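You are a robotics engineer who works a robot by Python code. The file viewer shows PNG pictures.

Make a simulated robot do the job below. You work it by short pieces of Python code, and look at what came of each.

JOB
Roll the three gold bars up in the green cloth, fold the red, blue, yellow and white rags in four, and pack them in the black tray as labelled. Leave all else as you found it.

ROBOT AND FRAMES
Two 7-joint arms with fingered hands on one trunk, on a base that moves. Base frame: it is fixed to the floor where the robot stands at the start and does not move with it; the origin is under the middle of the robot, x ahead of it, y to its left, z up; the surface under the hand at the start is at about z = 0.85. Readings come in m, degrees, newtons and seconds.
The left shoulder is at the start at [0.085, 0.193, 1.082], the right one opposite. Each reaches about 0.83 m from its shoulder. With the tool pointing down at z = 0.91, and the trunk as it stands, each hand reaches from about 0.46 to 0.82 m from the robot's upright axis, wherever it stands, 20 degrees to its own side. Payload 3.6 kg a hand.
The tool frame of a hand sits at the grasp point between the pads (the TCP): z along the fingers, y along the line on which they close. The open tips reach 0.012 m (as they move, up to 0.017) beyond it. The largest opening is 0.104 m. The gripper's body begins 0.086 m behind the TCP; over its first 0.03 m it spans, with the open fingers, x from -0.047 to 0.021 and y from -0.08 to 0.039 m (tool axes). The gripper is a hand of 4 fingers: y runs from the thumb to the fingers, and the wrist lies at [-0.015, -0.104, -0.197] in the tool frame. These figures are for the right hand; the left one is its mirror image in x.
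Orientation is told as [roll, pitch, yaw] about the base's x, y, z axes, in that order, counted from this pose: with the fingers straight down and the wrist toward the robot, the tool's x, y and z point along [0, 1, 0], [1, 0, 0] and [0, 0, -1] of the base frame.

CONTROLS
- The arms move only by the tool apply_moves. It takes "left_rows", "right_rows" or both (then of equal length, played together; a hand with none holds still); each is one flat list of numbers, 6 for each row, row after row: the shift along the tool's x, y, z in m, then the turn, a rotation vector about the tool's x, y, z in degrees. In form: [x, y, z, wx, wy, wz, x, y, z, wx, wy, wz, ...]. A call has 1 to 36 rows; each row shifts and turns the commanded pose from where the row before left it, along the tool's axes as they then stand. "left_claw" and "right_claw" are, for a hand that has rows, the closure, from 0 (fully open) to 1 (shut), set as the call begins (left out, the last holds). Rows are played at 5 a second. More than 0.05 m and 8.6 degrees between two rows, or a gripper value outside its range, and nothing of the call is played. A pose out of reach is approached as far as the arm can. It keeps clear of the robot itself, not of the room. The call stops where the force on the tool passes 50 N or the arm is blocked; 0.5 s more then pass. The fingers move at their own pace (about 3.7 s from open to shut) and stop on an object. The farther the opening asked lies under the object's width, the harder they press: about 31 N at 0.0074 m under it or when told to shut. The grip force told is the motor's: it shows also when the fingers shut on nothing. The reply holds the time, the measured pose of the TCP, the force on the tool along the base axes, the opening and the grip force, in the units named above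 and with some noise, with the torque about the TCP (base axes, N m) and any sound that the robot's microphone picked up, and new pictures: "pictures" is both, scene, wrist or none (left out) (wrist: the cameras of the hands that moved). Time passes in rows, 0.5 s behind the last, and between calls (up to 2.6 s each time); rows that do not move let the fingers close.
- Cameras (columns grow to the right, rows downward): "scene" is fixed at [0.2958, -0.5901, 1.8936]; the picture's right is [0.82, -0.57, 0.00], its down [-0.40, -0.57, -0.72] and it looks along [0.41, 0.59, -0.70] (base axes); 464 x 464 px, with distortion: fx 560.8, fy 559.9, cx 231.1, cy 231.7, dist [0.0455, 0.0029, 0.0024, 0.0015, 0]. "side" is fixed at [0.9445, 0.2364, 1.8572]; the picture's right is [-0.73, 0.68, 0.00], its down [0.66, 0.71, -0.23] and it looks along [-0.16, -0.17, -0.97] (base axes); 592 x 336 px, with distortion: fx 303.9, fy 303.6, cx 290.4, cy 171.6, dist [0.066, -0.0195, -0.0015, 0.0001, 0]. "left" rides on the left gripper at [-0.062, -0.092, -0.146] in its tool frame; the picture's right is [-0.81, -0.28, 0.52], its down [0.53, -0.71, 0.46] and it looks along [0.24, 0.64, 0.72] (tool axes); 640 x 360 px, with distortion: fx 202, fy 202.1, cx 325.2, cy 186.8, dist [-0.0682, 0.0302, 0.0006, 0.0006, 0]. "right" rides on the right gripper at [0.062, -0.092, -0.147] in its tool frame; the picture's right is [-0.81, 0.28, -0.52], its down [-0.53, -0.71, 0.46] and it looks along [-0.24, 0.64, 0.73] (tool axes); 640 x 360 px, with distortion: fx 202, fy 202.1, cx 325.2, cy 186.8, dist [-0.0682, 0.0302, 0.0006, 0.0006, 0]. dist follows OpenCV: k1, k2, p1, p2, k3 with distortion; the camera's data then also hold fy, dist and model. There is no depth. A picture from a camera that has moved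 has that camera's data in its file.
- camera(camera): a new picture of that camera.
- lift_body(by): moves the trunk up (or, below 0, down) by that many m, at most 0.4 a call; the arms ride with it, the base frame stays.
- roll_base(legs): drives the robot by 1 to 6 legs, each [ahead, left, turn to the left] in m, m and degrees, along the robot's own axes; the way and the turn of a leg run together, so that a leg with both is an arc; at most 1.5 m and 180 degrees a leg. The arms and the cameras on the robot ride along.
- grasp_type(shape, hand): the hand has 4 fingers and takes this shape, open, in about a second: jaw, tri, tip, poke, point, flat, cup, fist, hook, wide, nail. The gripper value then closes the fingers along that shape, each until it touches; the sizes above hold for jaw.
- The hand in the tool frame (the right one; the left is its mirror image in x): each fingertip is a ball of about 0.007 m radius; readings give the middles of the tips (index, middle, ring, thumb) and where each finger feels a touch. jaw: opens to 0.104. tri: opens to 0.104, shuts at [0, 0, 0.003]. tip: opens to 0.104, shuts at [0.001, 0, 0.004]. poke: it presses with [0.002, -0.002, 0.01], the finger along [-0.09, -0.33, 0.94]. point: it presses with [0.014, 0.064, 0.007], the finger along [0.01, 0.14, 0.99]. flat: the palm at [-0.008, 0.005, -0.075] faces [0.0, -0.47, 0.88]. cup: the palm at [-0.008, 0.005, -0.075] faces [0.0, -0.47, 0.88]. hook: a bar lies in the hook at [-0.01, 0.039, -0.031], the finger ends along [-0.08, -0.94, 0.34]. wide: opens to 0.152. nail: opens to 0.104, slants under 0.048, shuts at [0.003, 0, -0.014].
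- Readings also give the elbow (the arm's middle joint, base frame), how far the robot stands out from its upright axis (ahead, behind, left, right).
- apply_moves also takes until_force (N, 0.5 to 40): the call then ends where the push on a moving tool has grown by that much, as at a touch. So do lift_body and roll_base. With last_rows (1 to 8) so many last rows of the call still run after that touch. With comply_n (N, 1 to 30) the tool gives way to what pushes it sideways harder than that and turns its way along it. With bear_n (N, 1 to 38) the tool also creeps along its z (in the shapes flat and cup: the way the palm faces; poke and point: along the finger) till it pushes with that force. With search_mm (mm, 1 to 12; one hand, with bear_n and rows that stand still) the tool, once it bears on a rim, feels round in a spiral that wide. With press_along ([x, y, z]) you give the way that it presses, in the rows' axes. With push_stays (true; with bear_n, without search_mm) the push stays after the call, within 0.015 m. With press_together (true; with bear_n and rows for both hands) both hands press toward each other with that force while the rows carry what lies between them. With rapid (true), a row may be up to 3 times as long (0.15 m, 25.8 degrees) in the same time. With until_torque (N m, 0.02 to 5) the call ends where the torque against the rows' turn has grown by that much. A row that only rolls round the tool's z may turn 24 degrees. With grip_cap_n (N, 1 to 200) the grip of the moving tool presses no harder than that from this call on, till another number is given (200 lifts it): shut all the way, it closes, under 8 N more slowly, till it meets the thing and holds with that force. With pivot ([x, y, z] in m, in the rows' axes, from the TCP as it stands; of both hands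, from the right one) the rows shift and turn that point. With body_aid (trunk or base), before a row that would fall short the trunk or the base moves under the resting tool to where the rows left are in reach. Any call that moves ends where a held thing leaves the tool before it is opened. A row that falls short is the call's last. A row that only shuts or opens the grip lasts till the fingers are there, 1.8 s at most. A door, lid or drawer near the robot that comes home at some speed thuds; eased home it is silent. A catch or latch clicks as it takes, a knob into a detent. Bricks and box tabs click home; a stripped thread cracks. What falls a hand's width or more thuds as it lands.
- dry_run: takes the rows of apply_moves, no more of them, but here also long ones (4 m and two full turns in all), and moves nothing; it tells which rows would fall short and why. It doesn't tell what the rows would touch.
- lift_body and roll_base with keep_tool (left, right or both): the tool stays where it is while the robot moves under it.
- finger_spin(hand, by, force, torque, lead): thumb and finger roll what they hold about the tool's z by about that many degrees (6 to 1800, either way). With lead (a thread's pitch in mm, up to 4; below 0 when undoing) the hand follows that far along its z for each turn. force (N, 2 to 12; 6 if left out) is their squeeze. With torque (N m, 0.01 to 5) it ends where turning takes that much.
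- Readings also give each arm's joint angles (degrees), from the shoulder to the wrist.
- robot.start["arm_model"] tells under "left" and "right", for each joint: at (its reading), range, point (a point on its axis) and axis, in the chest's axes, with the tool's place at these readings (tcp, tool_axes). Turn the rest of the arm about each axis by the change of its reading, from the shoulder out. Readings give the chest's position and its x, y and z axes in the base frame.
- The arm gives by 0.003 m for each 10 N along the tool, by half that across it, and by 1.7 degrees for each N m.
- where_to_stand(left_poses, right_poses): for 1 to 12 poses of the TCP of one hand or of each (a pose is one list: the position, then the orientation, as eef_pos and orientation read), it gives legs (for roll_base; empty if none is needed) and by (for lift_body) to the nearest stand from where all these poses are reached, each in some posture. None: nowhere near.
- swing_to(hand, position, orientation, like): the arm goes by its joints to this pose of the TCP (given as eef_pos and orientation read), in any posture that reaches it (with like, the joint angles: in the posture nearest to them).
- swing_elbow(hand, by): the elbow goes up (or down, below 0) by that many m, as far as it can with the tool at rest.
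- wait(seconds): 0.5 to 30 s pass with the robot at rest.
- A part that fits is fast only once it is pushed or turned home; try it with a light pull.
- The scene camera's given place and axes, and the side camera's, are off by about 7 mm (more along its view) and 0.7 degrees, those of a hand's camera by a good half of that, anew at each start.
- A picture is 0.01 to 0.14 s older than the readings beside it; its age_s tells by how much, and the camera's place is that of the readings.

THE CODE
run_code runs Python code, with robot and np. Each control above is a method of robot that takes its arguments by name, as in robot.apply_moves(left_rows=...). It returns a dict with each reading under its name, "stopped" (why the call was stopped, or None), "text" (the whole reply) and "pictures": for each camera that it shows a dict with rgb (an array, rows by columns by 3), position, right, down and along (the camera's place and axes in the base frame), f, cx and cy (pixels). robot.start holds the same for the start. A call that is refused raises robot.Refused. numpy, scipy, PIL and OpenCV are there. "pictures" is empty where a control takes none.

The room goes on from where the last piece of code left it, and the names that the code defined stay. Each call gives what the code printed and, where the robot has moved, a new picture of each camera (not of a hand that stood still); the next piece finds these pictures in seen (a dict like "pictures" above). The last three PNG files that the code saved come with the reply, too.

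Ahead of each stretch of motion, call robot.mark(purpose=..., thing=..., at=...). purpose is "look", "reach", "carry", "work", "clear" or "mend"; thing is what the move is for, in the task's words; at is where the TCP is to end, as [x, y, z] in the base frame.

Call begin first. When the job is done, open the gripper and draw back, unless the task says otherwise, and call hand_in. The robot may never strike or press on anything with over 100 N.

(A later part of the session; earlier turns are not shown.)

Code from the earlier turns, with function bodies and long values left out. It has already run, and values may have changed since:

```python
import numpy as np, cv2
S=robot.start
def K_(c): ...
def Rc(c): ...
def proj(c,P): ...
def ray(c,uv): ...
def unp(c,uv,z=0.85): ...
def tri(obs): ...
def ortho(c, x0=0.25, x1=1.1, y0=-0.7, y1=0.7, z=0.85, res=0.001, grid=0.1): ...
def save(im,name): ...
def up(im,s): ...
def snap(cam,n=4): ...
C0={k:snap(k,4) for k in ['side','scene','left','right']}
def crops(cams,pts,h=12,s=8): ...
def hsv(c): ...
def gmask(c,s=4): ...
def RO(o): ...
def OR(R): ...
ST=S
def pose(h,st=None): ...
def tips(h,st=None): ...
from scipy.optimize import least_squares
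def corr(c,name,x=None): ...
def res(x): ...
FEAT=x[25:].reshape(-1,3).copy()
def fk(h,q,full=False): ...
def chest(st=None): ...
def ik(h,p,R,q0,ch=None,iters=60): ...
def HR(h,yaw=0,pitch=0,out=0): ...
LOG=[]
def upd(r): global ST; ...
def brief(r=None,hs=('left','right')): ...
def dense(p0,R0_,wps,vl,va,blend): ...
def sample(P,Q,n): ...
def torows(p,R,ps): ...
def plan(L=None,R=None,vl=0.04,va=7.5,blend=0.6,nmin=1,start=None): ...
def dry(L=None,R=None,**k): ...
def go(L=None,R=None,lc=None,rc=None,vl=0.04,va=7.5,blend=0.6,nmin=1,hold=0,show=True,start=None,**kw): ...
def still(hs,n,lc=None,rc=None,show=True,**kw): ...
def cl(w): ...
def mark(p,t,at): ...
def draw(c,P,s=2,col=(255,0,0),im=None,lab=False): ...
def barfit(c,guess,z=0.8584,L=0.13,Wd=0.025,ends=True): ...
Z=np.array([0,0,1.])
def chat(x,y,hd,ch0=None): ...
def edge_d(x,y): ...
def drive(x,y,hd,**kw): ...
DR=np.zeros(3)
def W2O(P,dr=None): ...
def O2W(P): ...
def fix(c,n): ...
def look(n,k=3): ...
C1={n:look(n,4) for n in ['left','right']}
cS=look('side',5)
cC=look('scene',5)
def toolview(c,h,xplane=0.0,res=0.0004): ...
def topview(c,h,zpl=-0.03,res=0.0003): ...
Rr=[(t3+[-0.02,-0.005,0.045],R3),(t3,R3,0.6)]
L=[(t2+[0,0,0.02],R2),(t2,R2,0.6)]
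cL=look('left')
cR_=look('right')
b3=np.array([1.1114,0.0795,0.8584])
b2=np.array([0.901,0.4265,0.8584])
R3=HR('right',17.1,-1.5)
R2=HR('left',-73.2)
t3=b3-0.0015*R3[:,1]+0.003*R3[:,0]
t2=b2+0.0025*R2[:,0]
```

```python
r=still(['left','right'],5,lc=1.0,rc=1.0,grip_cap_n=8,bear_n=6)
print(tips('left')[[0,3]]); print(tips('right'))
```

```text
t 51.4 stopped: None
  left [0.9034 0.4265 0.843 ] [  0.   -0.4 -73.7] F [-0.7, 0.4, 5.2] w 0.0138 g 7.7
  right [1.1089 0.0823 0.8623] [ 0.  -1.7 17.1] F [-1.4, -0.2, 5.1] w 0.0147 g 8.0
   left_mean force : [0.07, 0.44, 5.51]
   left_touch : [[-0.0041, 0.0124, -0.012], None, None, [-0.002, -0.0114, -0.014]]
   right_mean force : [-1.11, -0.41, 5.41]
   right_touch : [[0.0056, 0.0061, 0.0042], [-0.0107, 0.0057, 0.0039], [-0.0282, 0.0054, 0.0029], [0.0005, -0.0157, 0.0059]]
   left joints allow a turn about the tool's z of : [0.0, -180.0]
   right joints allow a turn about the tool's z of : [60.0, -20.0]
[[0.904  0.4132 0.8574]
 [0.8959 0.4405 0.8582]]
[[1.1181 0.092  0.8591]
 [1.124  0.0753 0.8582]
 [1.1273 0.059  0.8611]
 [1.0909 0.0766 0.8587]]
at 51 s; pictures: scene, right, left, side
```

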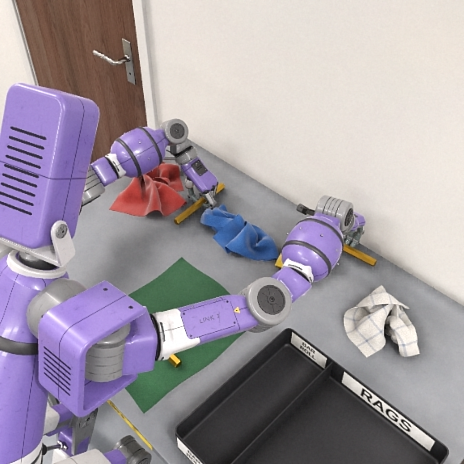

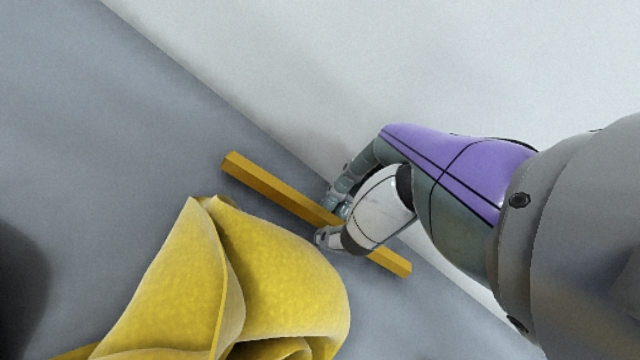

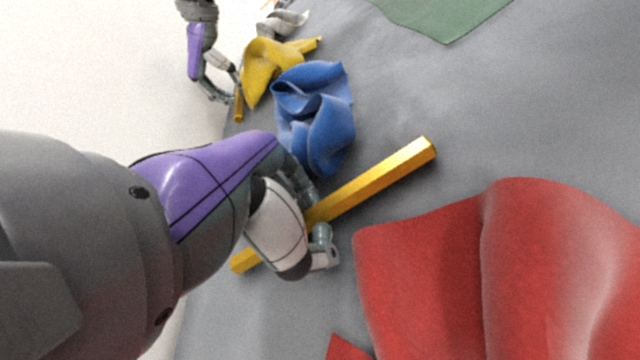

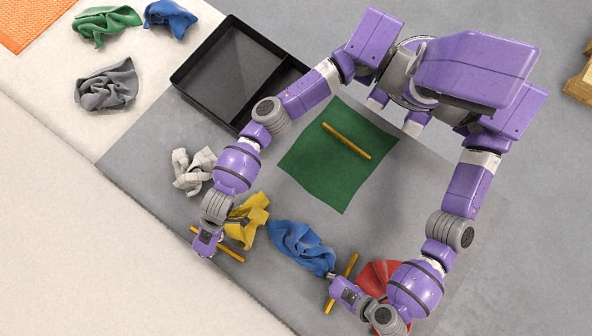

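```python
mark('carry','two gold bars to the green cloth',[0.545,0.11,0.87])
pl,Rl=pose('left'); pr,Rr=pose('right')
r=go(L=[(pl+[0,0,0.022],Rl)],R=[(pr+[-0.003,0,0.022],Rr)],vl=0.008,blend=0.3,hold=3,lc=1.0,rc=1.0,grip_cap_n=9)
print(r['left_fingertips'],r['right_fingertips'])
```

```text
t 53.3 stopped: None
  left [0.9039 0.4271 0.8613] [ -0.1  -0.2 -73.7] F [0.0, 0.1, -1.4] w 0.0122 g 9.7
  right [1.1074 0.0818 0.8797] [ 0.  -1.6 17.1] F [-0.1, -0.2, -1.3] w 0.0131 g 9.0
   left_mean force : [0.03, 0.34, -1.42]
   left_touch : [[-0.003, 0.0087, -0.0151], None, None, [-0.0027, -0.0106, -0.015]]
   right_mean force : [-0.18, -0.19, -1.29]
   right_touch : [[0.0066, 0.0066, 0.0049], [-0.0105, 0.006, 0.0046], [-0.0269, 0.0045, 0.0007], [0.0004, -0.0107, 0.0039]]
   left joints allow a turn about the tool's z of : [0.0, -180.0]
   right joints allow a turn about the tool's z of : [60.0, -20.0]
[[-0.0031, 0.013, -0.0143], [0.0093, -0.0022, -0.0585], [0.0252, -0.0037, -0.0658], [-0.0027, -0.0157, -0.015]] [[0.0066, 0.0116, 0.0035], [-0.012, 0.0108, 0.0039], [-0.0269, 0.0093, -0.0002], [0.001, -0.0169, 0.0037]]
at 53 s; pictures: scene, right, left, side
```

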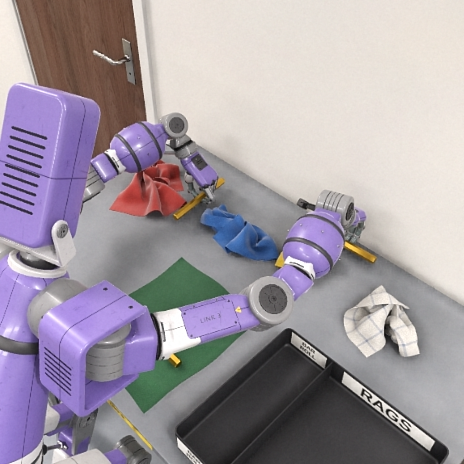

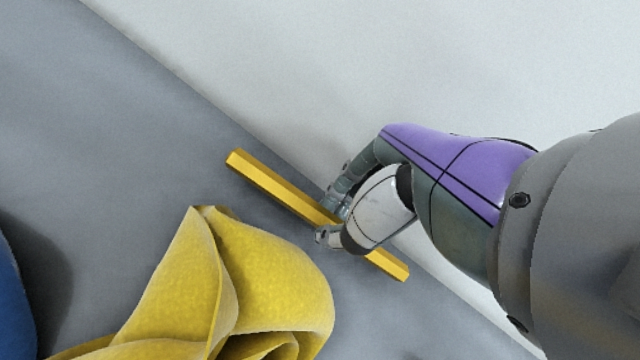

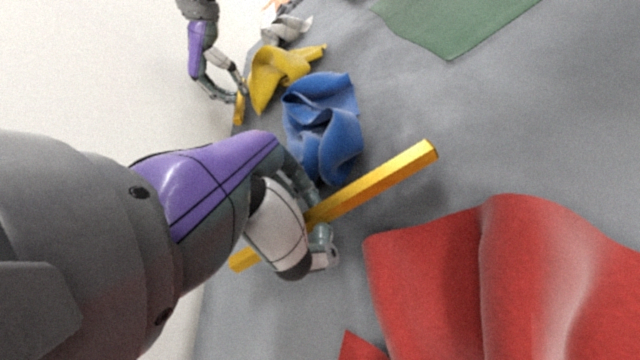

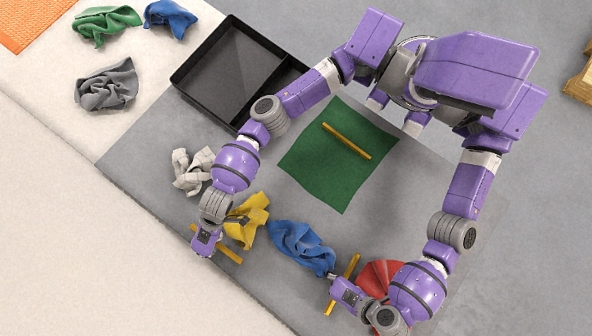

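```python
def rf(a,l,z,st=None):
    x,y,h=(st or ST['robot x, y, heading']); h=np.radians(h)
    return np.array([x+a*np.cos(h)-l*np.sin(h),y+a*np.sin(h)+l*np.cos(h),z])
pl,Rl=pose('left'); pr,Rr=pose('right')
L=[(pl+[0,0,0.06],Rl),(rf(0.56,0.26,0.925),HR('left',15.7))]
Rw=[(pr+[-0.012,0,0.065],Rr),(rf(0.55,-0.08,0.94),HR('right',15.7,-1.5))]
dry(L=L,R=Rw)
r=go(L=L,R=Rw,va=7)
if not r['stopped']:
    r=drive(0.01,0.027,9.3)
```

```text
17 rows: every row is in reach
left fingertips at the last pose, as now bent (base frame): [[0.78, 0.557, 0.94], [0.762, 0.564, 0.985], [0.756, 0.579, 0.992], [0.752, 0.549, 0.94]]
right fingertips at the last pose, as now bent (base frame): [[0.858, 0.236, 0.937], [0.863, 0.219, 0.937], [0.865, 0.203, 0.941], [0.833, 0.222, 0.938]]
t 57.4 stopped: None
  left [0.7671 0.5561 0.9253] [ 0.3 -0.2 15.7] F [0.2, 0.3, -1.4] w 0.0122 g 8.9
  right [0.8491 0.2278 0.9402] [ 0.2 -1.2 15.8] F [-0.2, -0.2, -1.5] w 0.0122 g 9.8
   left_touch : [[-0.003, 0.0081, -0.0151], None, None, [-0.004, -0.0104, -0.0152]]
   right_touch : [[0.0068, 0.0064, 0.005], [-0.0112, 0.0043, 0.005], [-0.0273, 0.0029, 0.0011], [-0.0018, -0.0119, 0.0035]]
   left joints allow a turn about the tool's z of : [180.0, -150.0]
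   right joints allow a turn about the tool's z of : [140.0, -210.0]
t 59.2 stopped: stopped in leg 1: the held thing left the tool; the commanded pose is now the measured one
  left [0.7621 0.5527 0.9255] [ 0.3 -0.2 15.6] F [0.3, 0.4, -0.9] w 0.0124 g 8.7
  right [0.8438 0.2243 0.9409] [ 0.2 -1.3 15.7] F [-0.1, -0.3, -0.1] w 0.0037 g 9.1
   left_touch : [[-0.0034, 0.008, -0.0157], None, None, [-0.0031, -0.0099, -0.0147]]
   stopped in leg 1 : the held thing left the tool; the commanded pose is now the measured one
[0.2916, 0.1513, 15.8] [0.3595, 0.1697, 1.0932]
at 59 s; pictures: scene, right, left, side
```

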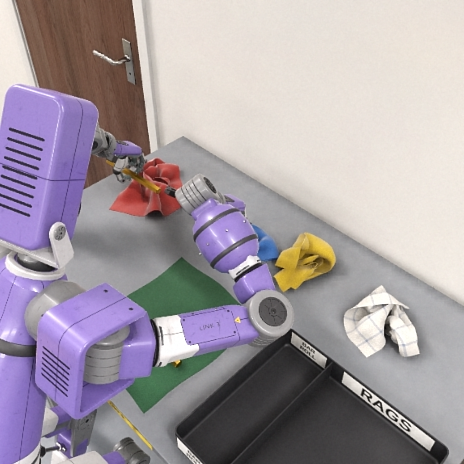

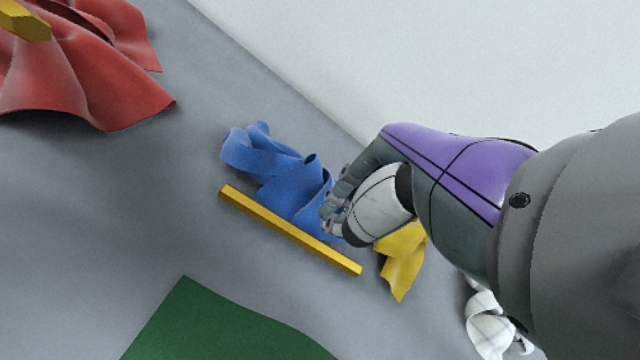

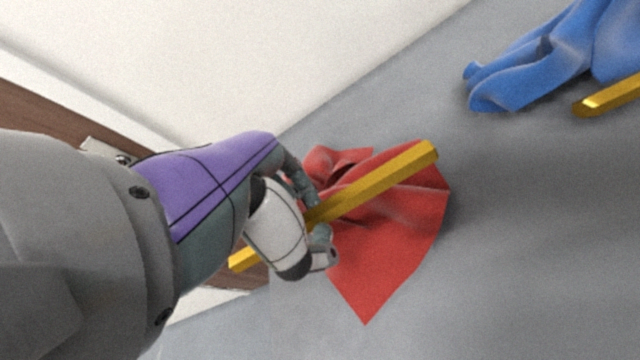

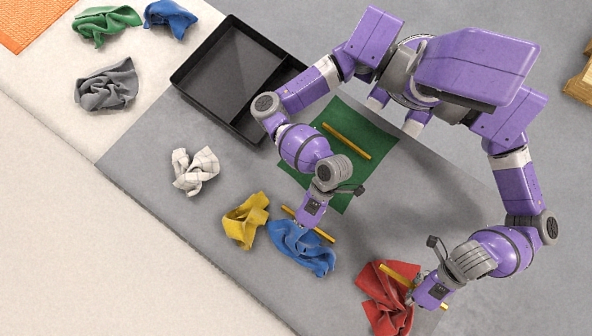

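```python
cR_=look('right'); cS=look('side')
save(np.hstack([ortho(cR_,0.76,1.0,0.08,0.40,z=0.8584,res=0.0005,grid=0.02),ortho(cS,0.76,1.0,0.08,0.40,z=0.8584,res=0.0005,grid=0.02)]),'a')
print(barfit(cR_,(0.847,0.225,14),L=0.115),barfit(cS,(0.847,0.225,14),L=0.115))
```

```text
(array([0.8559, 0.227 , 0.8584]), np.float64(13.839832295714995), np.float64(0.20550000000000018), np.float64(0.0195)) (array([0.8552, 0.2271, 0.8584]), np.float64(13.674146382741737), np.float64(0.20100000000000018), np.float64(0.0185))
at 59 s; pictures: a.png
```

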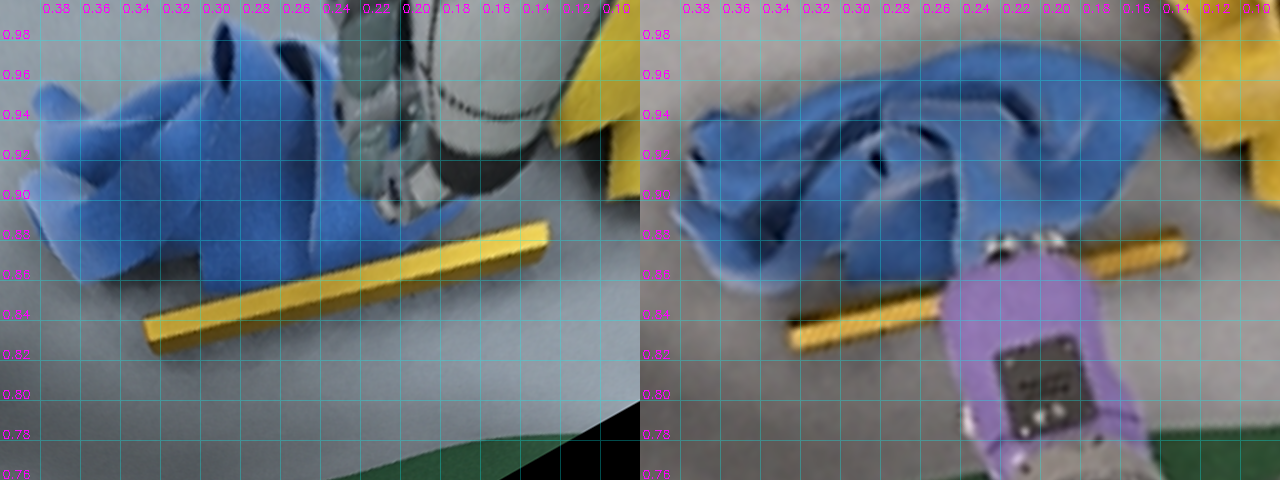

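```python
b3=np.array([0.8556,0.227,0.8584]); R3=HR('right',13.8)
q=[b3+0.019*R3[:,1]+d*R3[:,0]-[0,0,0.007] for d in (0,-0.01,-0.02)]
im=draw(cR_,q,5); save(im[550:1500,1000:2100],'a')
im=draw(C1['right'],list(q)+[b3+d*R3[:,0]+0.009*R3[:,1]-[0,0,0.007] for d in np.arange(-0.1,0.101,0.01)],4); save(im[300:1100,0:1000],'b')
```

```text
at 59 s; pictures: a.png, b.png
```

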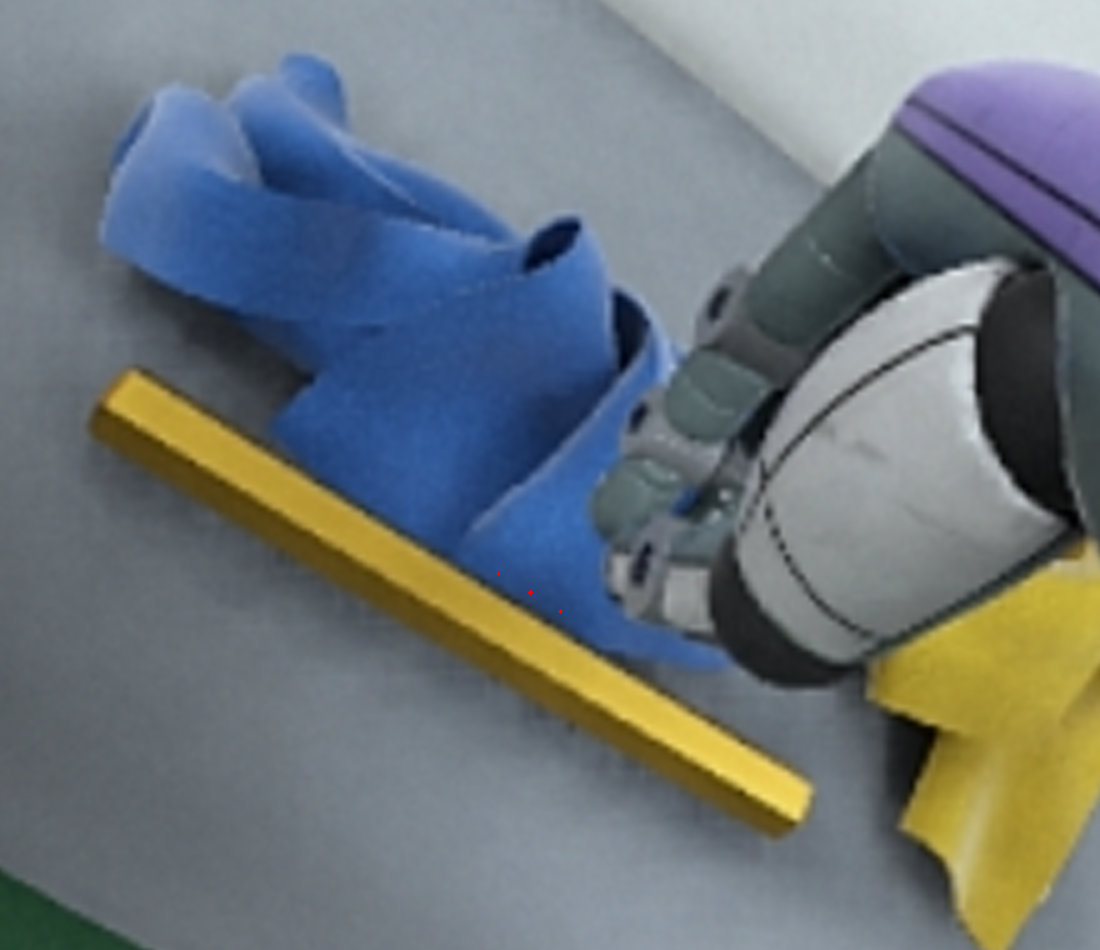

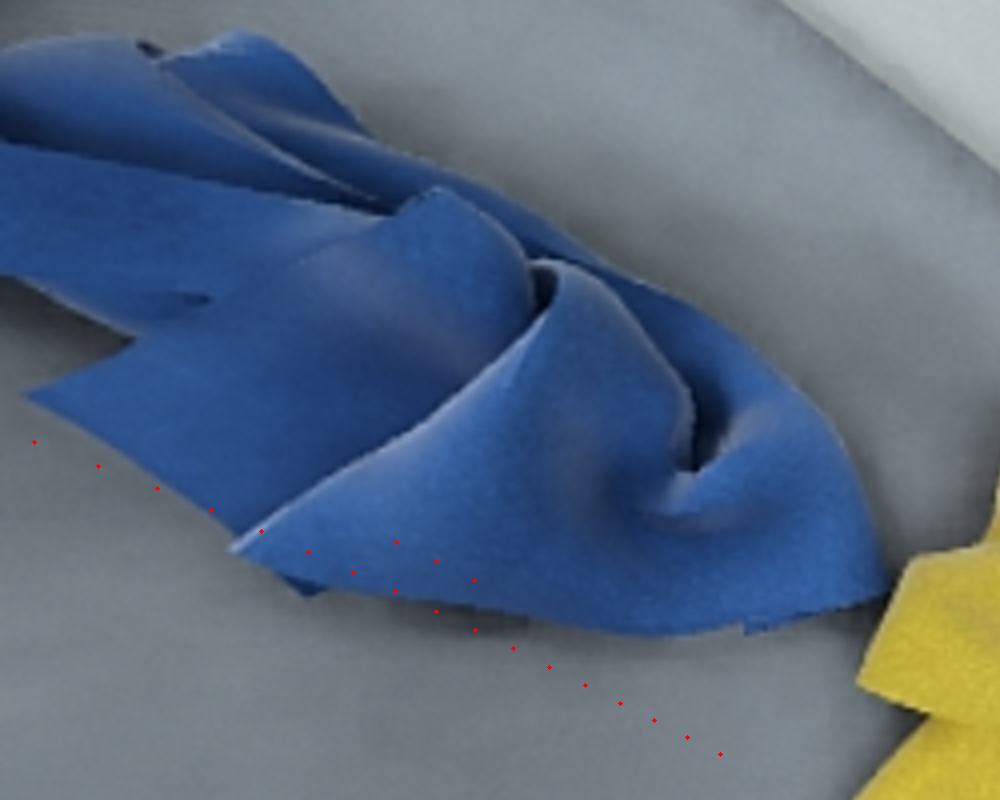

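```python
mark('mend','fallen gold bar',[0.817,0.217,0.844])
r=upd(robot.grasp_type(shape='nail',hand='right'))
t3=b3-0.0025*R3[:,0]
r=go(R=[([t3[0],t3[1],0.892],R3)],rc=cl(0.030),nmin=13,blend=0.3)
t4=t3-0.042*R3[:,1]
r=go(R=[([t3[0],t3[1],0.8505],R3),([t4[0],t4[1],0.849],R3)],vl=0.01,blend=0.3)
cR_=look('right'); cS=look('side')
save(np.hstack([ortho(cR_,0.76,1.0,0.08,0.40,z=0.8584,res=0.0005,grid=0.02),ortho(cS,0.76,1.0,0.08,0.40,z=0.8584,res=0.0005,grid=0.02)]),'a')
print(barfit(cR_,(0.825,0.22,14),L=0.115),barfit(cS,(0.825,0.22,14),L=0.115)); print(tips('right')[[0,3]])
```

```text
t 64.5 stopped: None
  right [0.8561 0.2245 0.8919] [-0.1  0.  13.8] F [-0.4, -0.2, -0.1] w 0.0306 g 0.0
   left_touch : [[-0.0029, 0.0087, -0.0147], None, None, [-0.002, -0.0095, -0.0154]]
   right joints allow a turn about the tool's z of : [140.0, -200.0]
t 67.0 stopped: None
  right [0.8155 0.2145 0.8488] [ 0.  -0.1 13.8] F [0.3, -0.3, 0.5] w 0.0299 g 0.1
   left_touch : [[-0.0026, 0.0087, -0.015], None, None, [-0.0022, -0.0103, -0.0151]]
   right_touch : [[0.0031, 0.0175, -0.01], None, None, None]
   right joints allow a turn about the tool's z of : [100.0, -230.0]
(array([0.8254, 0.2185, 0.8584]), np.float64(5.582413214699079), np.float64(0.20800000000000018), np.float64(0.0235)) (array([0.8233, 0.2201, 0.8584]), np.float64(5.426178126043599), np.float64(0.19900000000000018), np.float64(0.02))
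[[0.8362 0.2207 0.8627]
 [0.7926 0.211  0.8631]]
at 67 s; pictures: scene, right, side, a.png
```

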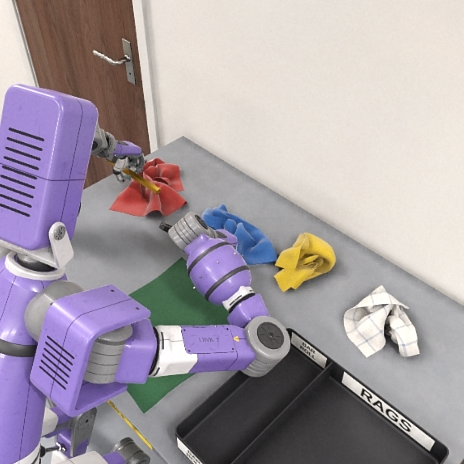

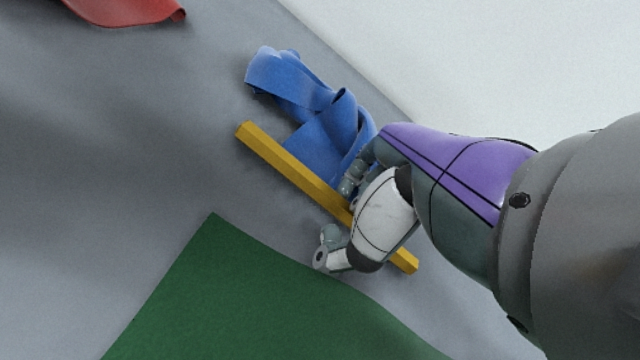

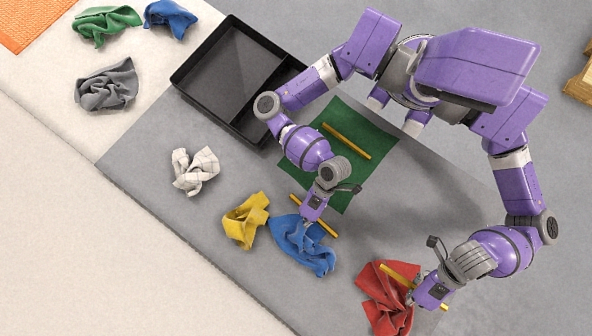

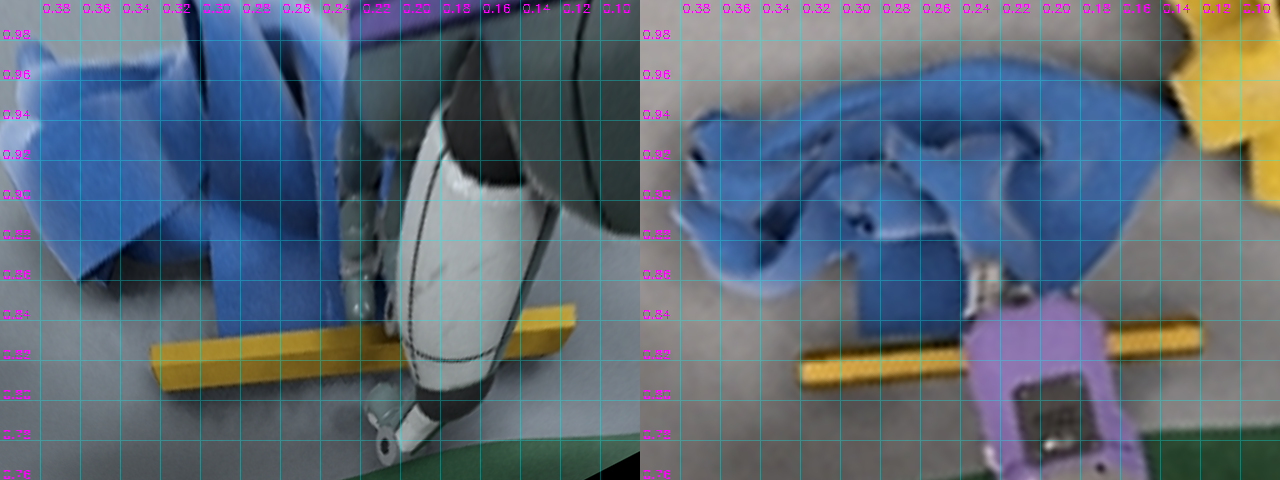

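```python
b3=np.array([0.8238,0.2195,0.8584]); R3=HR('right',5.5)
t3=b3-0.0028*R3[:,0]+0.001*R3[:,1]
r=go(R=[([t3[0],t3[1],0.848],R3)],rc=cl(0.024),vl=0.005,va=3,blend=0.3,show=False)
r=still(['right'],5,bear_n=5); print(tips('right')[[0,3]])
r=still(['right'],4,rc=1.0,grip_cap_n=8,bear_n=6); print(tips('right')[[0,3]])
pr,Rr=pose('right')
r=go(R=[(pr+[0,0,0.022],R3)],vl=0.008,blend=0.3,hold=3,rc=1.0,grip_cap_n=10); print(r['right_fingertips'])
cR_=look('right'); save(up(cR_['rgb'][60:320,180:460],4),'a')
```

```text
t 70.0 stopped: None
  right [0.8258 0.2187 0.8446] [ 0.1 -0.5  5.7] F [-0.9, -0.5, 1.7] w 0.0239 g 0.0
   left_mean force : [-0.1, 0.33, -1.21]
   left_touch : [[-0.0032, 0.009, -0.0151], None, None, [-0.0013, -0.0102, -0.0151]]
   right_mean force : [-0.81, -0.43, 1.07]
   right_touch : [None, None, None, [0.0028, -0.012, -0.0143]]
   right joints allow a turn about the tool's z of : [100.0, -230.0]
   the right forearm leant on something, up to 26 N : 
[[0.844  0.2224 0.8589]
 [0.8054 0.2191 0.8581]]
t 72.3 stopped: None
  right [0.8255 0.2183 0.8449] [ 0.3 -0.4  5.8] F [-1.5, 1.6, 6.1] w 0.0124 g 8.2
   left_mean force : [-0.17, 0.36, -1.28]
   left_touch : [[-0.0033, 0.0086, -0.0152], None, None, [-0.0025, -0.01, -0.0151]]
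   right_mean force : [-1.66, 0.88, 5.96]
   right_touch : [[0.0034, 0.0079, -0.0131], None, None, [0.0029, -0.0109, -0.012]]
   right joints allow a turn about the tool's z of : [100.0, -230.0]
   the right forearm leant on something, up to 27 N : 
[[0.8384 0.2228 0.8576]
 [0.8088 0.2189 0.8599]]
t 74.0 stopped: None
  right [0.826  0.2171 0.8608] [-0.3  0.2  5.1] F [-0.2, -0.4, -1.2] w 0.009 g 10.0
   left_mean force : [0.03, 0.12, -1.11]
   left_touch : [[-0.0039, 0.0075, -0.0152], None, None, [-0.0024, -0.0106, -0.0151]]
   right_mean force : [-0.23, -0.41, -1.27]
   right_touch : [[0.0011, 0.0071, -0.0084], None, None, [0.0018, -0.0104, -0.0096]]
   right joints allow a turn about the tool's z of : [100.0, -230.0]
   the right forearm leant on something, up to 25 N : 
[[0.0028, 0.0117, -0.0117], [-0.0095, -0.0022, -0.0588], [-0.025, -0.0038, -0.0659], [0.0035, -0.0156, -0.0142]]
at 74 s; pictures: scene, right, side, a.png
```

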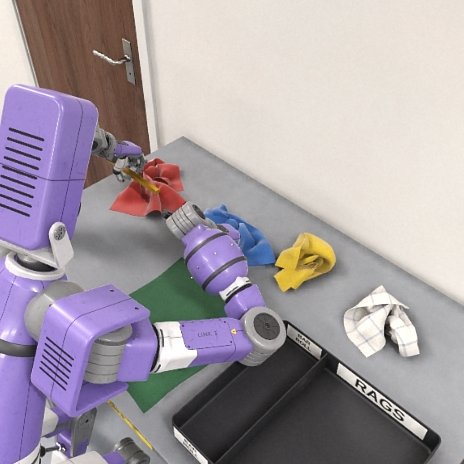

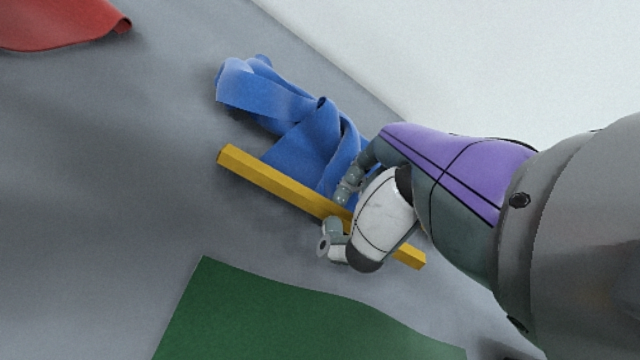

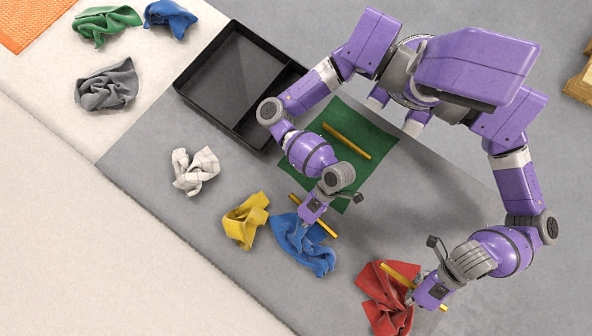

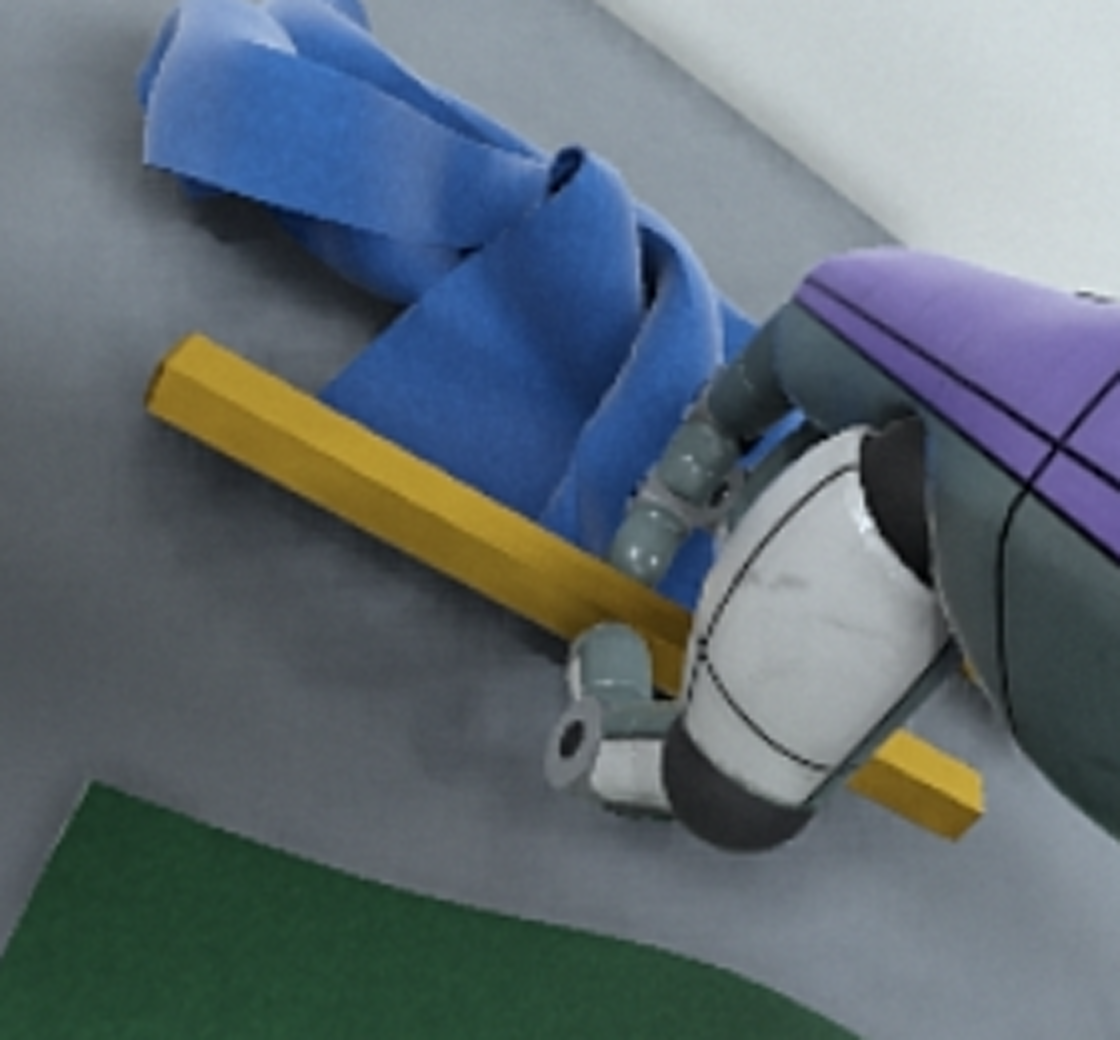

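```python
for l in LOG[-9:]: print(l['time_s'],l['right_elbow'],l['right_joint angles'],l['chest position'])
mark('mend','right elbow off the tray',pose('right')[0])
r=upd(robot.swing_elbow(hand='right',by=0.12)); brief(r); print(r['right_elbow'],r['right_joint angles'],r['right_fingertips'])
cS=look('side'); cC=look('scene')
save(np.hstack([ortho(corr(C0['side'],'side'),0.42,0.98,-0.6,0.05,z=0.91,res=0.001,grid=0.05),ortho(cS,0.42,0.98,-0.6,0.05,z=0.91,res=0.001,grid=0.05)]),'a')
```

```text
57.4 [0.732, -0.078, 1.011] [105.5, 33.1, -57.8, 115.2, 46.7, -102.5, 63.9] [0.3652, 0.1724, 1.0932]
59.2 [0.726, -0.081, 1.012] [105.5, 33.1, -57.8, 115.1, 46.7, -102.5, 63.8] [0.3595, 0.1697, 1.0932]
60.1 [0.726, -0.081, 1.012] [105.5, 33.1, -57.8, 115.1, 46.7, -102.5, 63.8] [0.3597, 0.1698, 1.0932]
64.5 [0.719, -0.083, 0.988] [100.6, 33.2, -60.4, 112.3, 41.7, -98.2, 64.3] [0.3597, 0.1698, 1.0932]
67.0 [0.704, -0.102, 0.963] [94.2, 36.3, -63.5, 121.4, 36.7, -98.4, 70.4] [0.3597, 0.1698, 1.0935]
68.5 [0.707, -0.085, 0.96] [94.5, 33.1, -63.6, 118.3, 34.0, -103.3, 76.0] [0.3588, 0.1695, 1.0936]
70.0 [0.707, -0.085, 0.958] [94.1, 33.1, -64.0, 118.2, 33.2, -102.6, 76.1] [0.359, 0.1707, 1.0936]
72.3 [0.706, -0.086, 0.957] [93.9, 33.2, -63.8, 118.1, 33.4, -102.3, 75.9] [0.3583, 0.1705, 1.0936]
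74.0 [0.711, -0.08, 0.964] [95.6, 32.1, -62.3, 118.0, 35.3, -105.6, 75.5] [0.3598, 0.1698, 1.0935]
t 75.3 stopped: None
  left [0.7624 0.5527 0.925 ] [ 0.3 -0.2 15.6] F [0.0, 0.1, -1.2] w 0.012 g 8.7
  right [0.8257 0.2175 0.8607] [-0.1  0.5  5.1] F [-0.3, -0.2, -1.2] w 0.009 g 10.0
   left_touch : [[-0.0049, 0.0078, -0.0151], None, None, [-0.0025, -0.0102, -0.0149]]
   right_touch : [[0.0001, 0.0072, -0.0082], None, None, [0.0016, -0.0099, -0.009]]
[0.731, -0.095, 1.078] [123.0, 37.0, -94.0, 117.8, 51.0, -88.3, 93.6] [[0.0028, 0.0117, -0.0117], [-0.0095, -0.0022, -0.0588], [-0.025, -0.0038, -0.0659], [0.0035, -0.0156, -0.0142]]
at 75 s; pictures: scene, side, a.png
```

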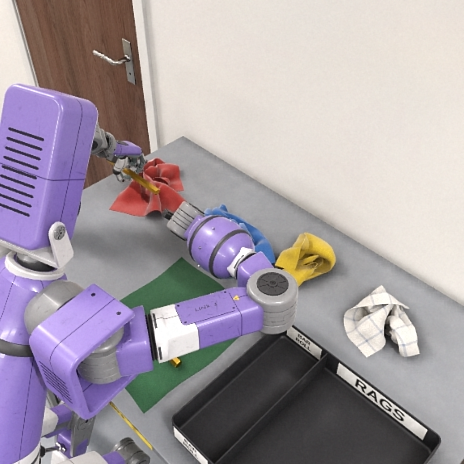

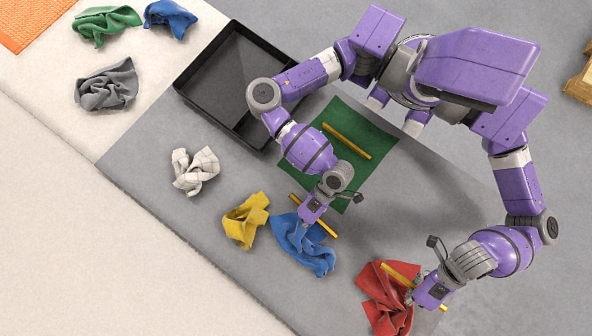

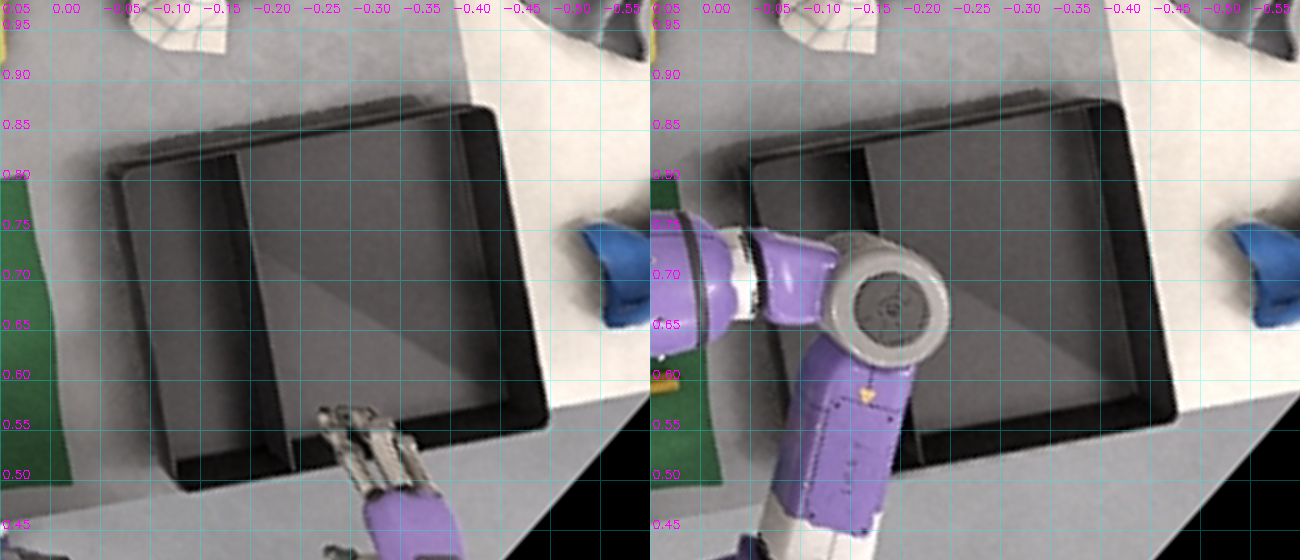

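```python
def simarm(h,PS,st=None,ch=None,q=None):
    st=st or ST; q=np.array(st[h+'_joint angles'],float) if q is None else q; out=[]
    for p,Rm in PS:
        q,e,er,el=ik(h,p,Rm,q,ch or chest(st)); out.append((q,e,er,el))
    return out
def dry(L=None,R=None,**k):
    rows,PS=plan(L,R,**k)
    n=len(list(PS.values())[0])
    if n>36:
        st=int(np.ceil(n/36)); rows={}
        for h,ps in PS.items():
            q=ps[::-1][::st][::-1]; rows[h+'_rows']=torows(*pose(h),q)
    r=robot.dry_run(**rows); print(n,'rows:','\n'.join(l for l in r['text'].split('\n') if 'fingertips' not in l))
    for h,ps in PS.items():
        o=simarm(h,ps); el=np.array([a[3] for a in o]); i=el[:,2].argmin()
        print('  ',h,'lowest elbow',el[i].round(3),'end q',o[-1][0].round(),'max err',round(max(a[1] for a in o),4))
    return r
def brief(r=None,hs=('left','right')):
    r=r or ST
    print('t',r.get('time_s'),'stopped:',r.get('stopped'))
    for h in hs:
        print(' ',h,np.array(r[h+'_eef_pos']),np.array(r[h+'_orientation']),'F',r[h+'_ft_force'],'w',r[h+'_gripper_width'],'g',r[h+'_grasp_force'],'elb',r[h+'_elbow'])
    for k in r:
        if k not in S and k!='pictures' and 'joints allow' not in k and not k.startswith('stopped'): print('    ',k,':',r[k])
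mark('carry','two gold bars to the green cloth',[0.545,0.11,0.87])
pr,Rr=pose('right')
Rw=[(pr+[-0.03,-0.005,0.012],Rr),(rf(0.49,-0.035,0.882),HR('right',15.8))]
dry(R=Rw,vl=0.02)
r=go(R=Rw,vl=0.02); print(r['right_fingertips'])
```

```text
7 rows: every row is in reach
   right lowest elbow [ 0.731 -0.095  1.078] end q [125.  33. -92. 125.  53. -90.  93.] max err 0.0002
t 77.1 stopped: None
  right [0.7725 0.2511 0.8816] [-0.1  0.2 15.9] F [-0.7, 0.0, -1.1] w 0.009 g 9.3 elb [0.735, -0.075, 1.089]
     left_touch : [[-0.0035, 0.007, -0.0153], None, None, [-0.0029, -0.0098, -0.0155]]
     right_touch : [[0.0012, 0.0073, -0.008], None, None, [0.0021, -0.0102, -0.0086]]
[[0.0028, 0.0117, -0.0117], [-0.0095, -0.0022, -0.0588], [-0.025, -0.0038, -0.0659], [0.0035, -0.0156, -0.0142]]
at 77 s; pictures: scene, right, side
```

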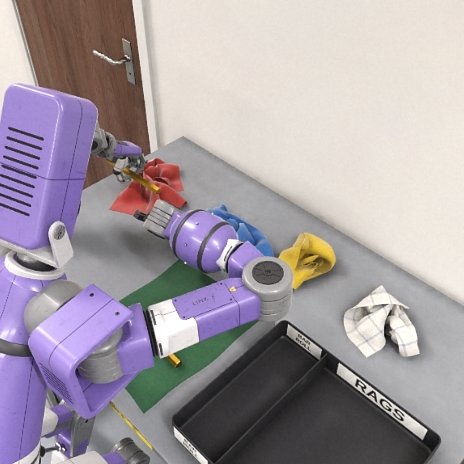

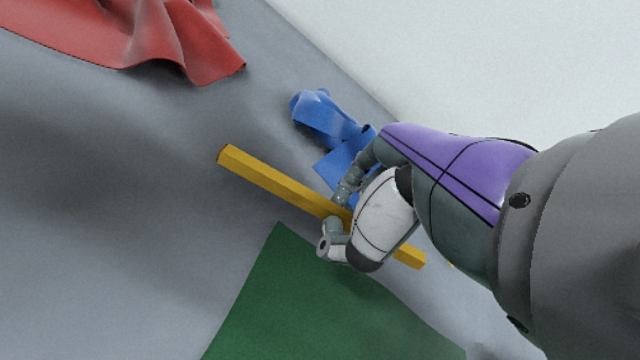

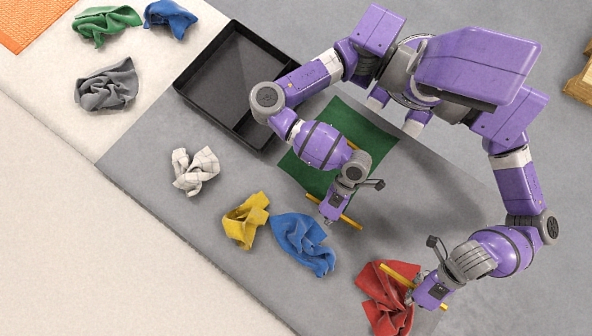

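```python
r=drive(0.01,0.027,9.3); print(r['right_fingertips'],r['left_fingertips'])
C2={n:look(n) for n in ['left','right','side','scene']}
save(crops({k:C2[k] for k in['left','right']},FEAT[[0,1,2,3,10,11,12]],h=14,s=6),'a')
```

```text
t 79.5 stopped: None
  left [0.5234 0.3768 0.9252] [ 0.3 -0.2  9.2] F [0.0, 0.0, -1.6] w 0.0117 g 9.3 elb [0.195, 0.502, 0.988]
  right [0.5004 0.0752 0.8819] [-0.1  0.2  9.5] F [-0.2, -0.1, -1.1] w 0.009 g 10.4 elb [0.428, -0.244, 1.089]
     left_touch : [[-0.004, 0.0079, -0.0154], None, None, [-0.0024, -0.0104, -0.0146]]
     right_touch : [[0.0011, 0.0074, -0.0076], None, None, [0.0026, -0.0101, -0.0097]]
[0.0109, 0.0283, 9.6] [0.0808, 0.0403, 1.0952]
[[0.0028, 0.0117, -0.0117], [-0.0095, -0.0022, -0.0588], [-0.025, -0.0038, -0.0659], [0.0035, -0.0156, -0.0142]] [[-0.0047, 0.0122, -0.0136], [0.0093, -0.0022, -0.0585], [0.0252, -0.0037, -0.0658], [-0.003, -0.0163, -0.0154]]
at 80 s; pictures: scene, right, left, side, a.png
```

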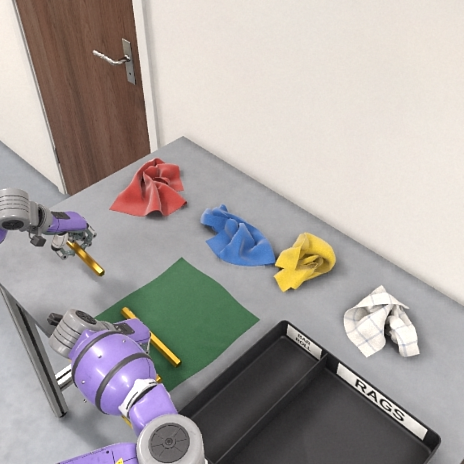

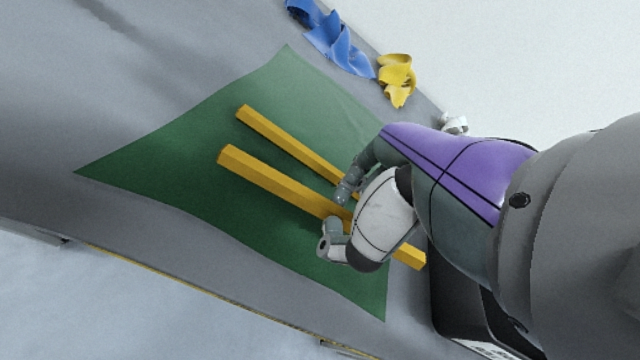

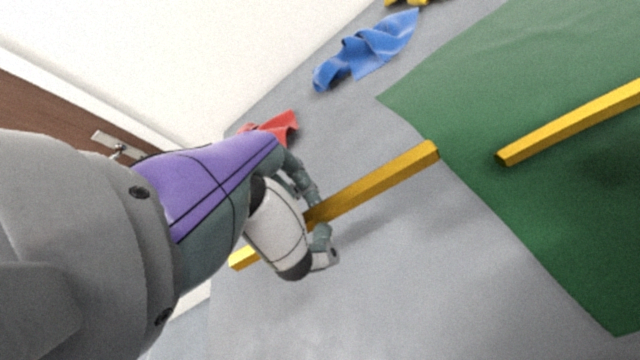

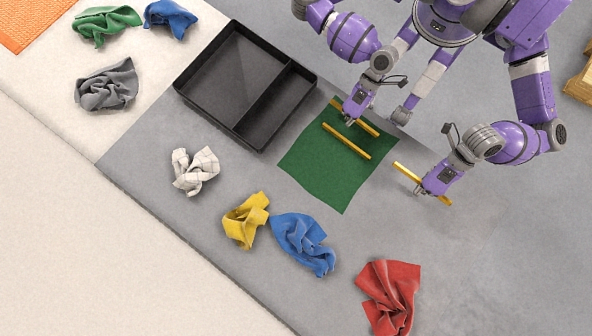

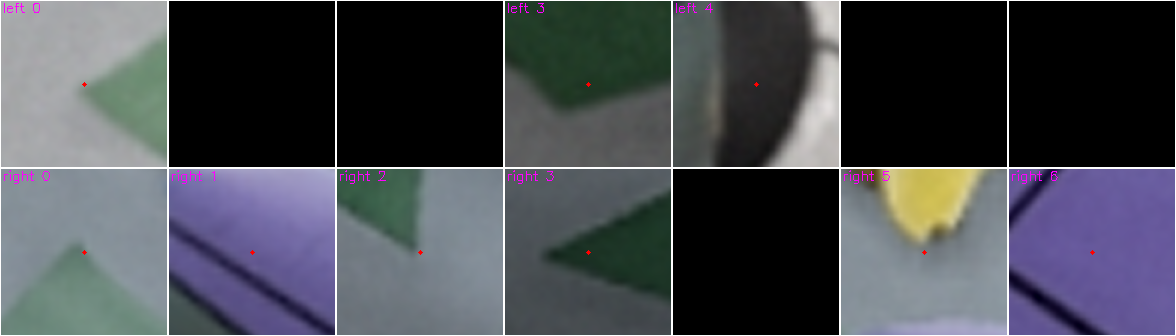

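```python
def offpt(c,P,o,z=None): 
    return unp(c,proj(c,P)[0]+np.array(o),P[2] if z is None else z)[0]
def fitdr(pairs):
    A=np.array([a for a,b in pairs]);B=np.array([b for a,b in pairs])
    s=least_squares(lambda d:np.r_[(W2O(A,d)-B)[:,:2].ravel()/0.002,(d[2]-DR[2])/0.5],DR.copy()); print('drift',s.x,'res',np.round(s.fun[:-1]*2,1)); return s.x
pairs=[(FEAT[0],offpt(C2['left'],FEAT[0],(-.8,.8))),(FEAT[3],offpt(C2['left'],FEAT[3],(-3.6,4.6))),(FEAT[0],offpt(C2['right'],FEAT[0],(-.8,-1.9))),(FEAT[2],offpt(C2['right'],FEAT[2],(-.3,.2))),(FEAT[3],offpt(C2['right'],FEAT[3],(-8,.7))),(FEAT[11],offpt(C2['right'],FEAT[11],(0,-1.3)))]
for a,b in pairs: print(a,(b-a)*1000)
DR=fitdr(pairs)
C2={n:look(n) for n in ['left','right','side','scene']}
save(crops({k:C2[k] for k in['left','right','side','scene']},W2O(FEAT[[0,1,2,3,10,11,12]]),h=10,s=8),'a')
for n in C2: 
    try: print(n,barfit(C2[n],(0.566,0.115,9),z=0.8595,L=0.112,Wd=0.018))
    except Exception as e: print(n,e)
for z in (0.886,0.890):
  for n in ['right','side']: print(z,n,barfit(C2[n],(0.50,0.075,9),z=z,L=0.112,Wd=0.022))
```

```text
[0.752  0.2827 0.8527] [-0.7962  1.7265  0.    ]
[0.4228 0.2316 0.8524] [-1.9174  2.8614  0.    ]
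[0.752  0.2827 0.8527] [3.2467 4.0841 0.    ]
[ 0.4679 -0.0381  0.8524] [-0.3484  0.3206  0.    ]
[0.4228 0.2316 0.8524] [-2.6167  1.5381  0.    ]
[0.8915 0.0448 0.8525] [6.0889 1.3522 0.    ]
drift [0.0008 0.0022 0.151 ] res [ 1.1  0.6  2.4 -1.4 -2.9 -1.8  1.5  1.3  3.1 -0.1 -5.1  1.3]
left (array([0.5571, 0.1672, 0.8595]), np.float64(8.069640639470846), np.float64(0.09700000000000009), np.float64(0.021))
right (array([0.5623, 0.1476, 0.8595]), np.float64(8.67678261911185), np.float64(0.13750000000000012), np.float64(0.027))
side (array([0.5666, 0.1131, 0.8595]), np.float64(8.836420686470515), np.float64(0.20500000000000018), np.float64(0.025))
scene (array([0.5677, 0.1155, 0.8595]), np.float64(8.558004171921551), np.float64(0.20550000000000018), np.float64(0.021))
0.886 right (array([0.5059, 0.0721, 0.886 ]), np.float64(12.811846281239532), np.float64(0.2165000000000002), np.float64(0.023))
0.886 side (array([0.4992, 0.0787, 0.886 ]), np.float64(7.77955670354937), np.float64(0.20450000000000018), np.float64(0.027))
0.89 right (array([0.5036, 0.0713, 0.89  ]), np.float64(13.167407683695483), np.float64(0.2155000000000002), np.float64(0.0225))
0.89 side (array([0.501 , 0.0795, 0.89  ]), np.float64(7.774007986183767), np.float64(0.20350000000000018), np.float64(0.027))
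at 80 s; pictures: a.png
```

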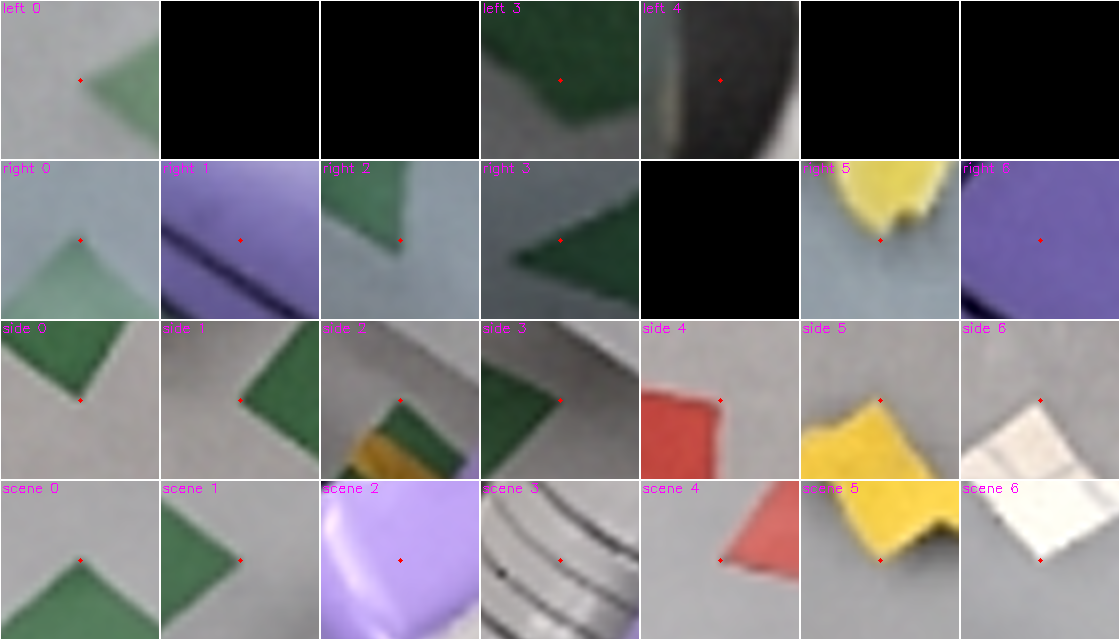

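```python
def goldmask(c):
    im=c['rgb'].astype(float)
    return np.clip(((im[...,0]-im[...,2])/(im[...,0]+im[...,2]+20)-0.12)/0.2,0,1)*(im[...,1]>0.55*im[...,0])
def hexpts(ctr,d,roll,r=0.0092,L=0.1):
    d=d/np.linalg.norm(d); a=np.cross(d,Z); a/=np.linalg.norm(a); b=np.cross(a,d)
    return np.array([ctr+s*L*d+r*(np.cos(t)*a+np.sin(t)*b) for s in(-1,1) for t in np.radians(roll+np.arange(6)*60)])
def drawhex(c,H,s,im=None,col=(255,0,0)):
    if im is None: im=up(c['rgb'],s)
    uv=((proj(c,H)+.5)*s-.5).round().astype(int)
    for k in range(6):
        for o in (0,6): cv2.line(im,tuple(uv[o+k]),tuple(uv[o+(k+1)%6]),col,1)
    return im
pr,Rr=pose('right'); pl,Rl=pose('left')
eR=[pr+Rr@[0.103,-0.002,-0.006],pr+Rr@[-0.097,-0.002,-0.006]]
eL=[pl+Rl@[0.097,-0.002,-0.015],pl+Rl@[-0.103,-0.002,-0.015]]
save(np.hstack([crops({k:C2[k] for k in['right','side','scene']},eR,h=18,s=8),crops({k:C2[k] for k in['left','side','scene']},eL,h=18,s=8)]),'a')
```

```text
at 80 s; pictures: a.png
```

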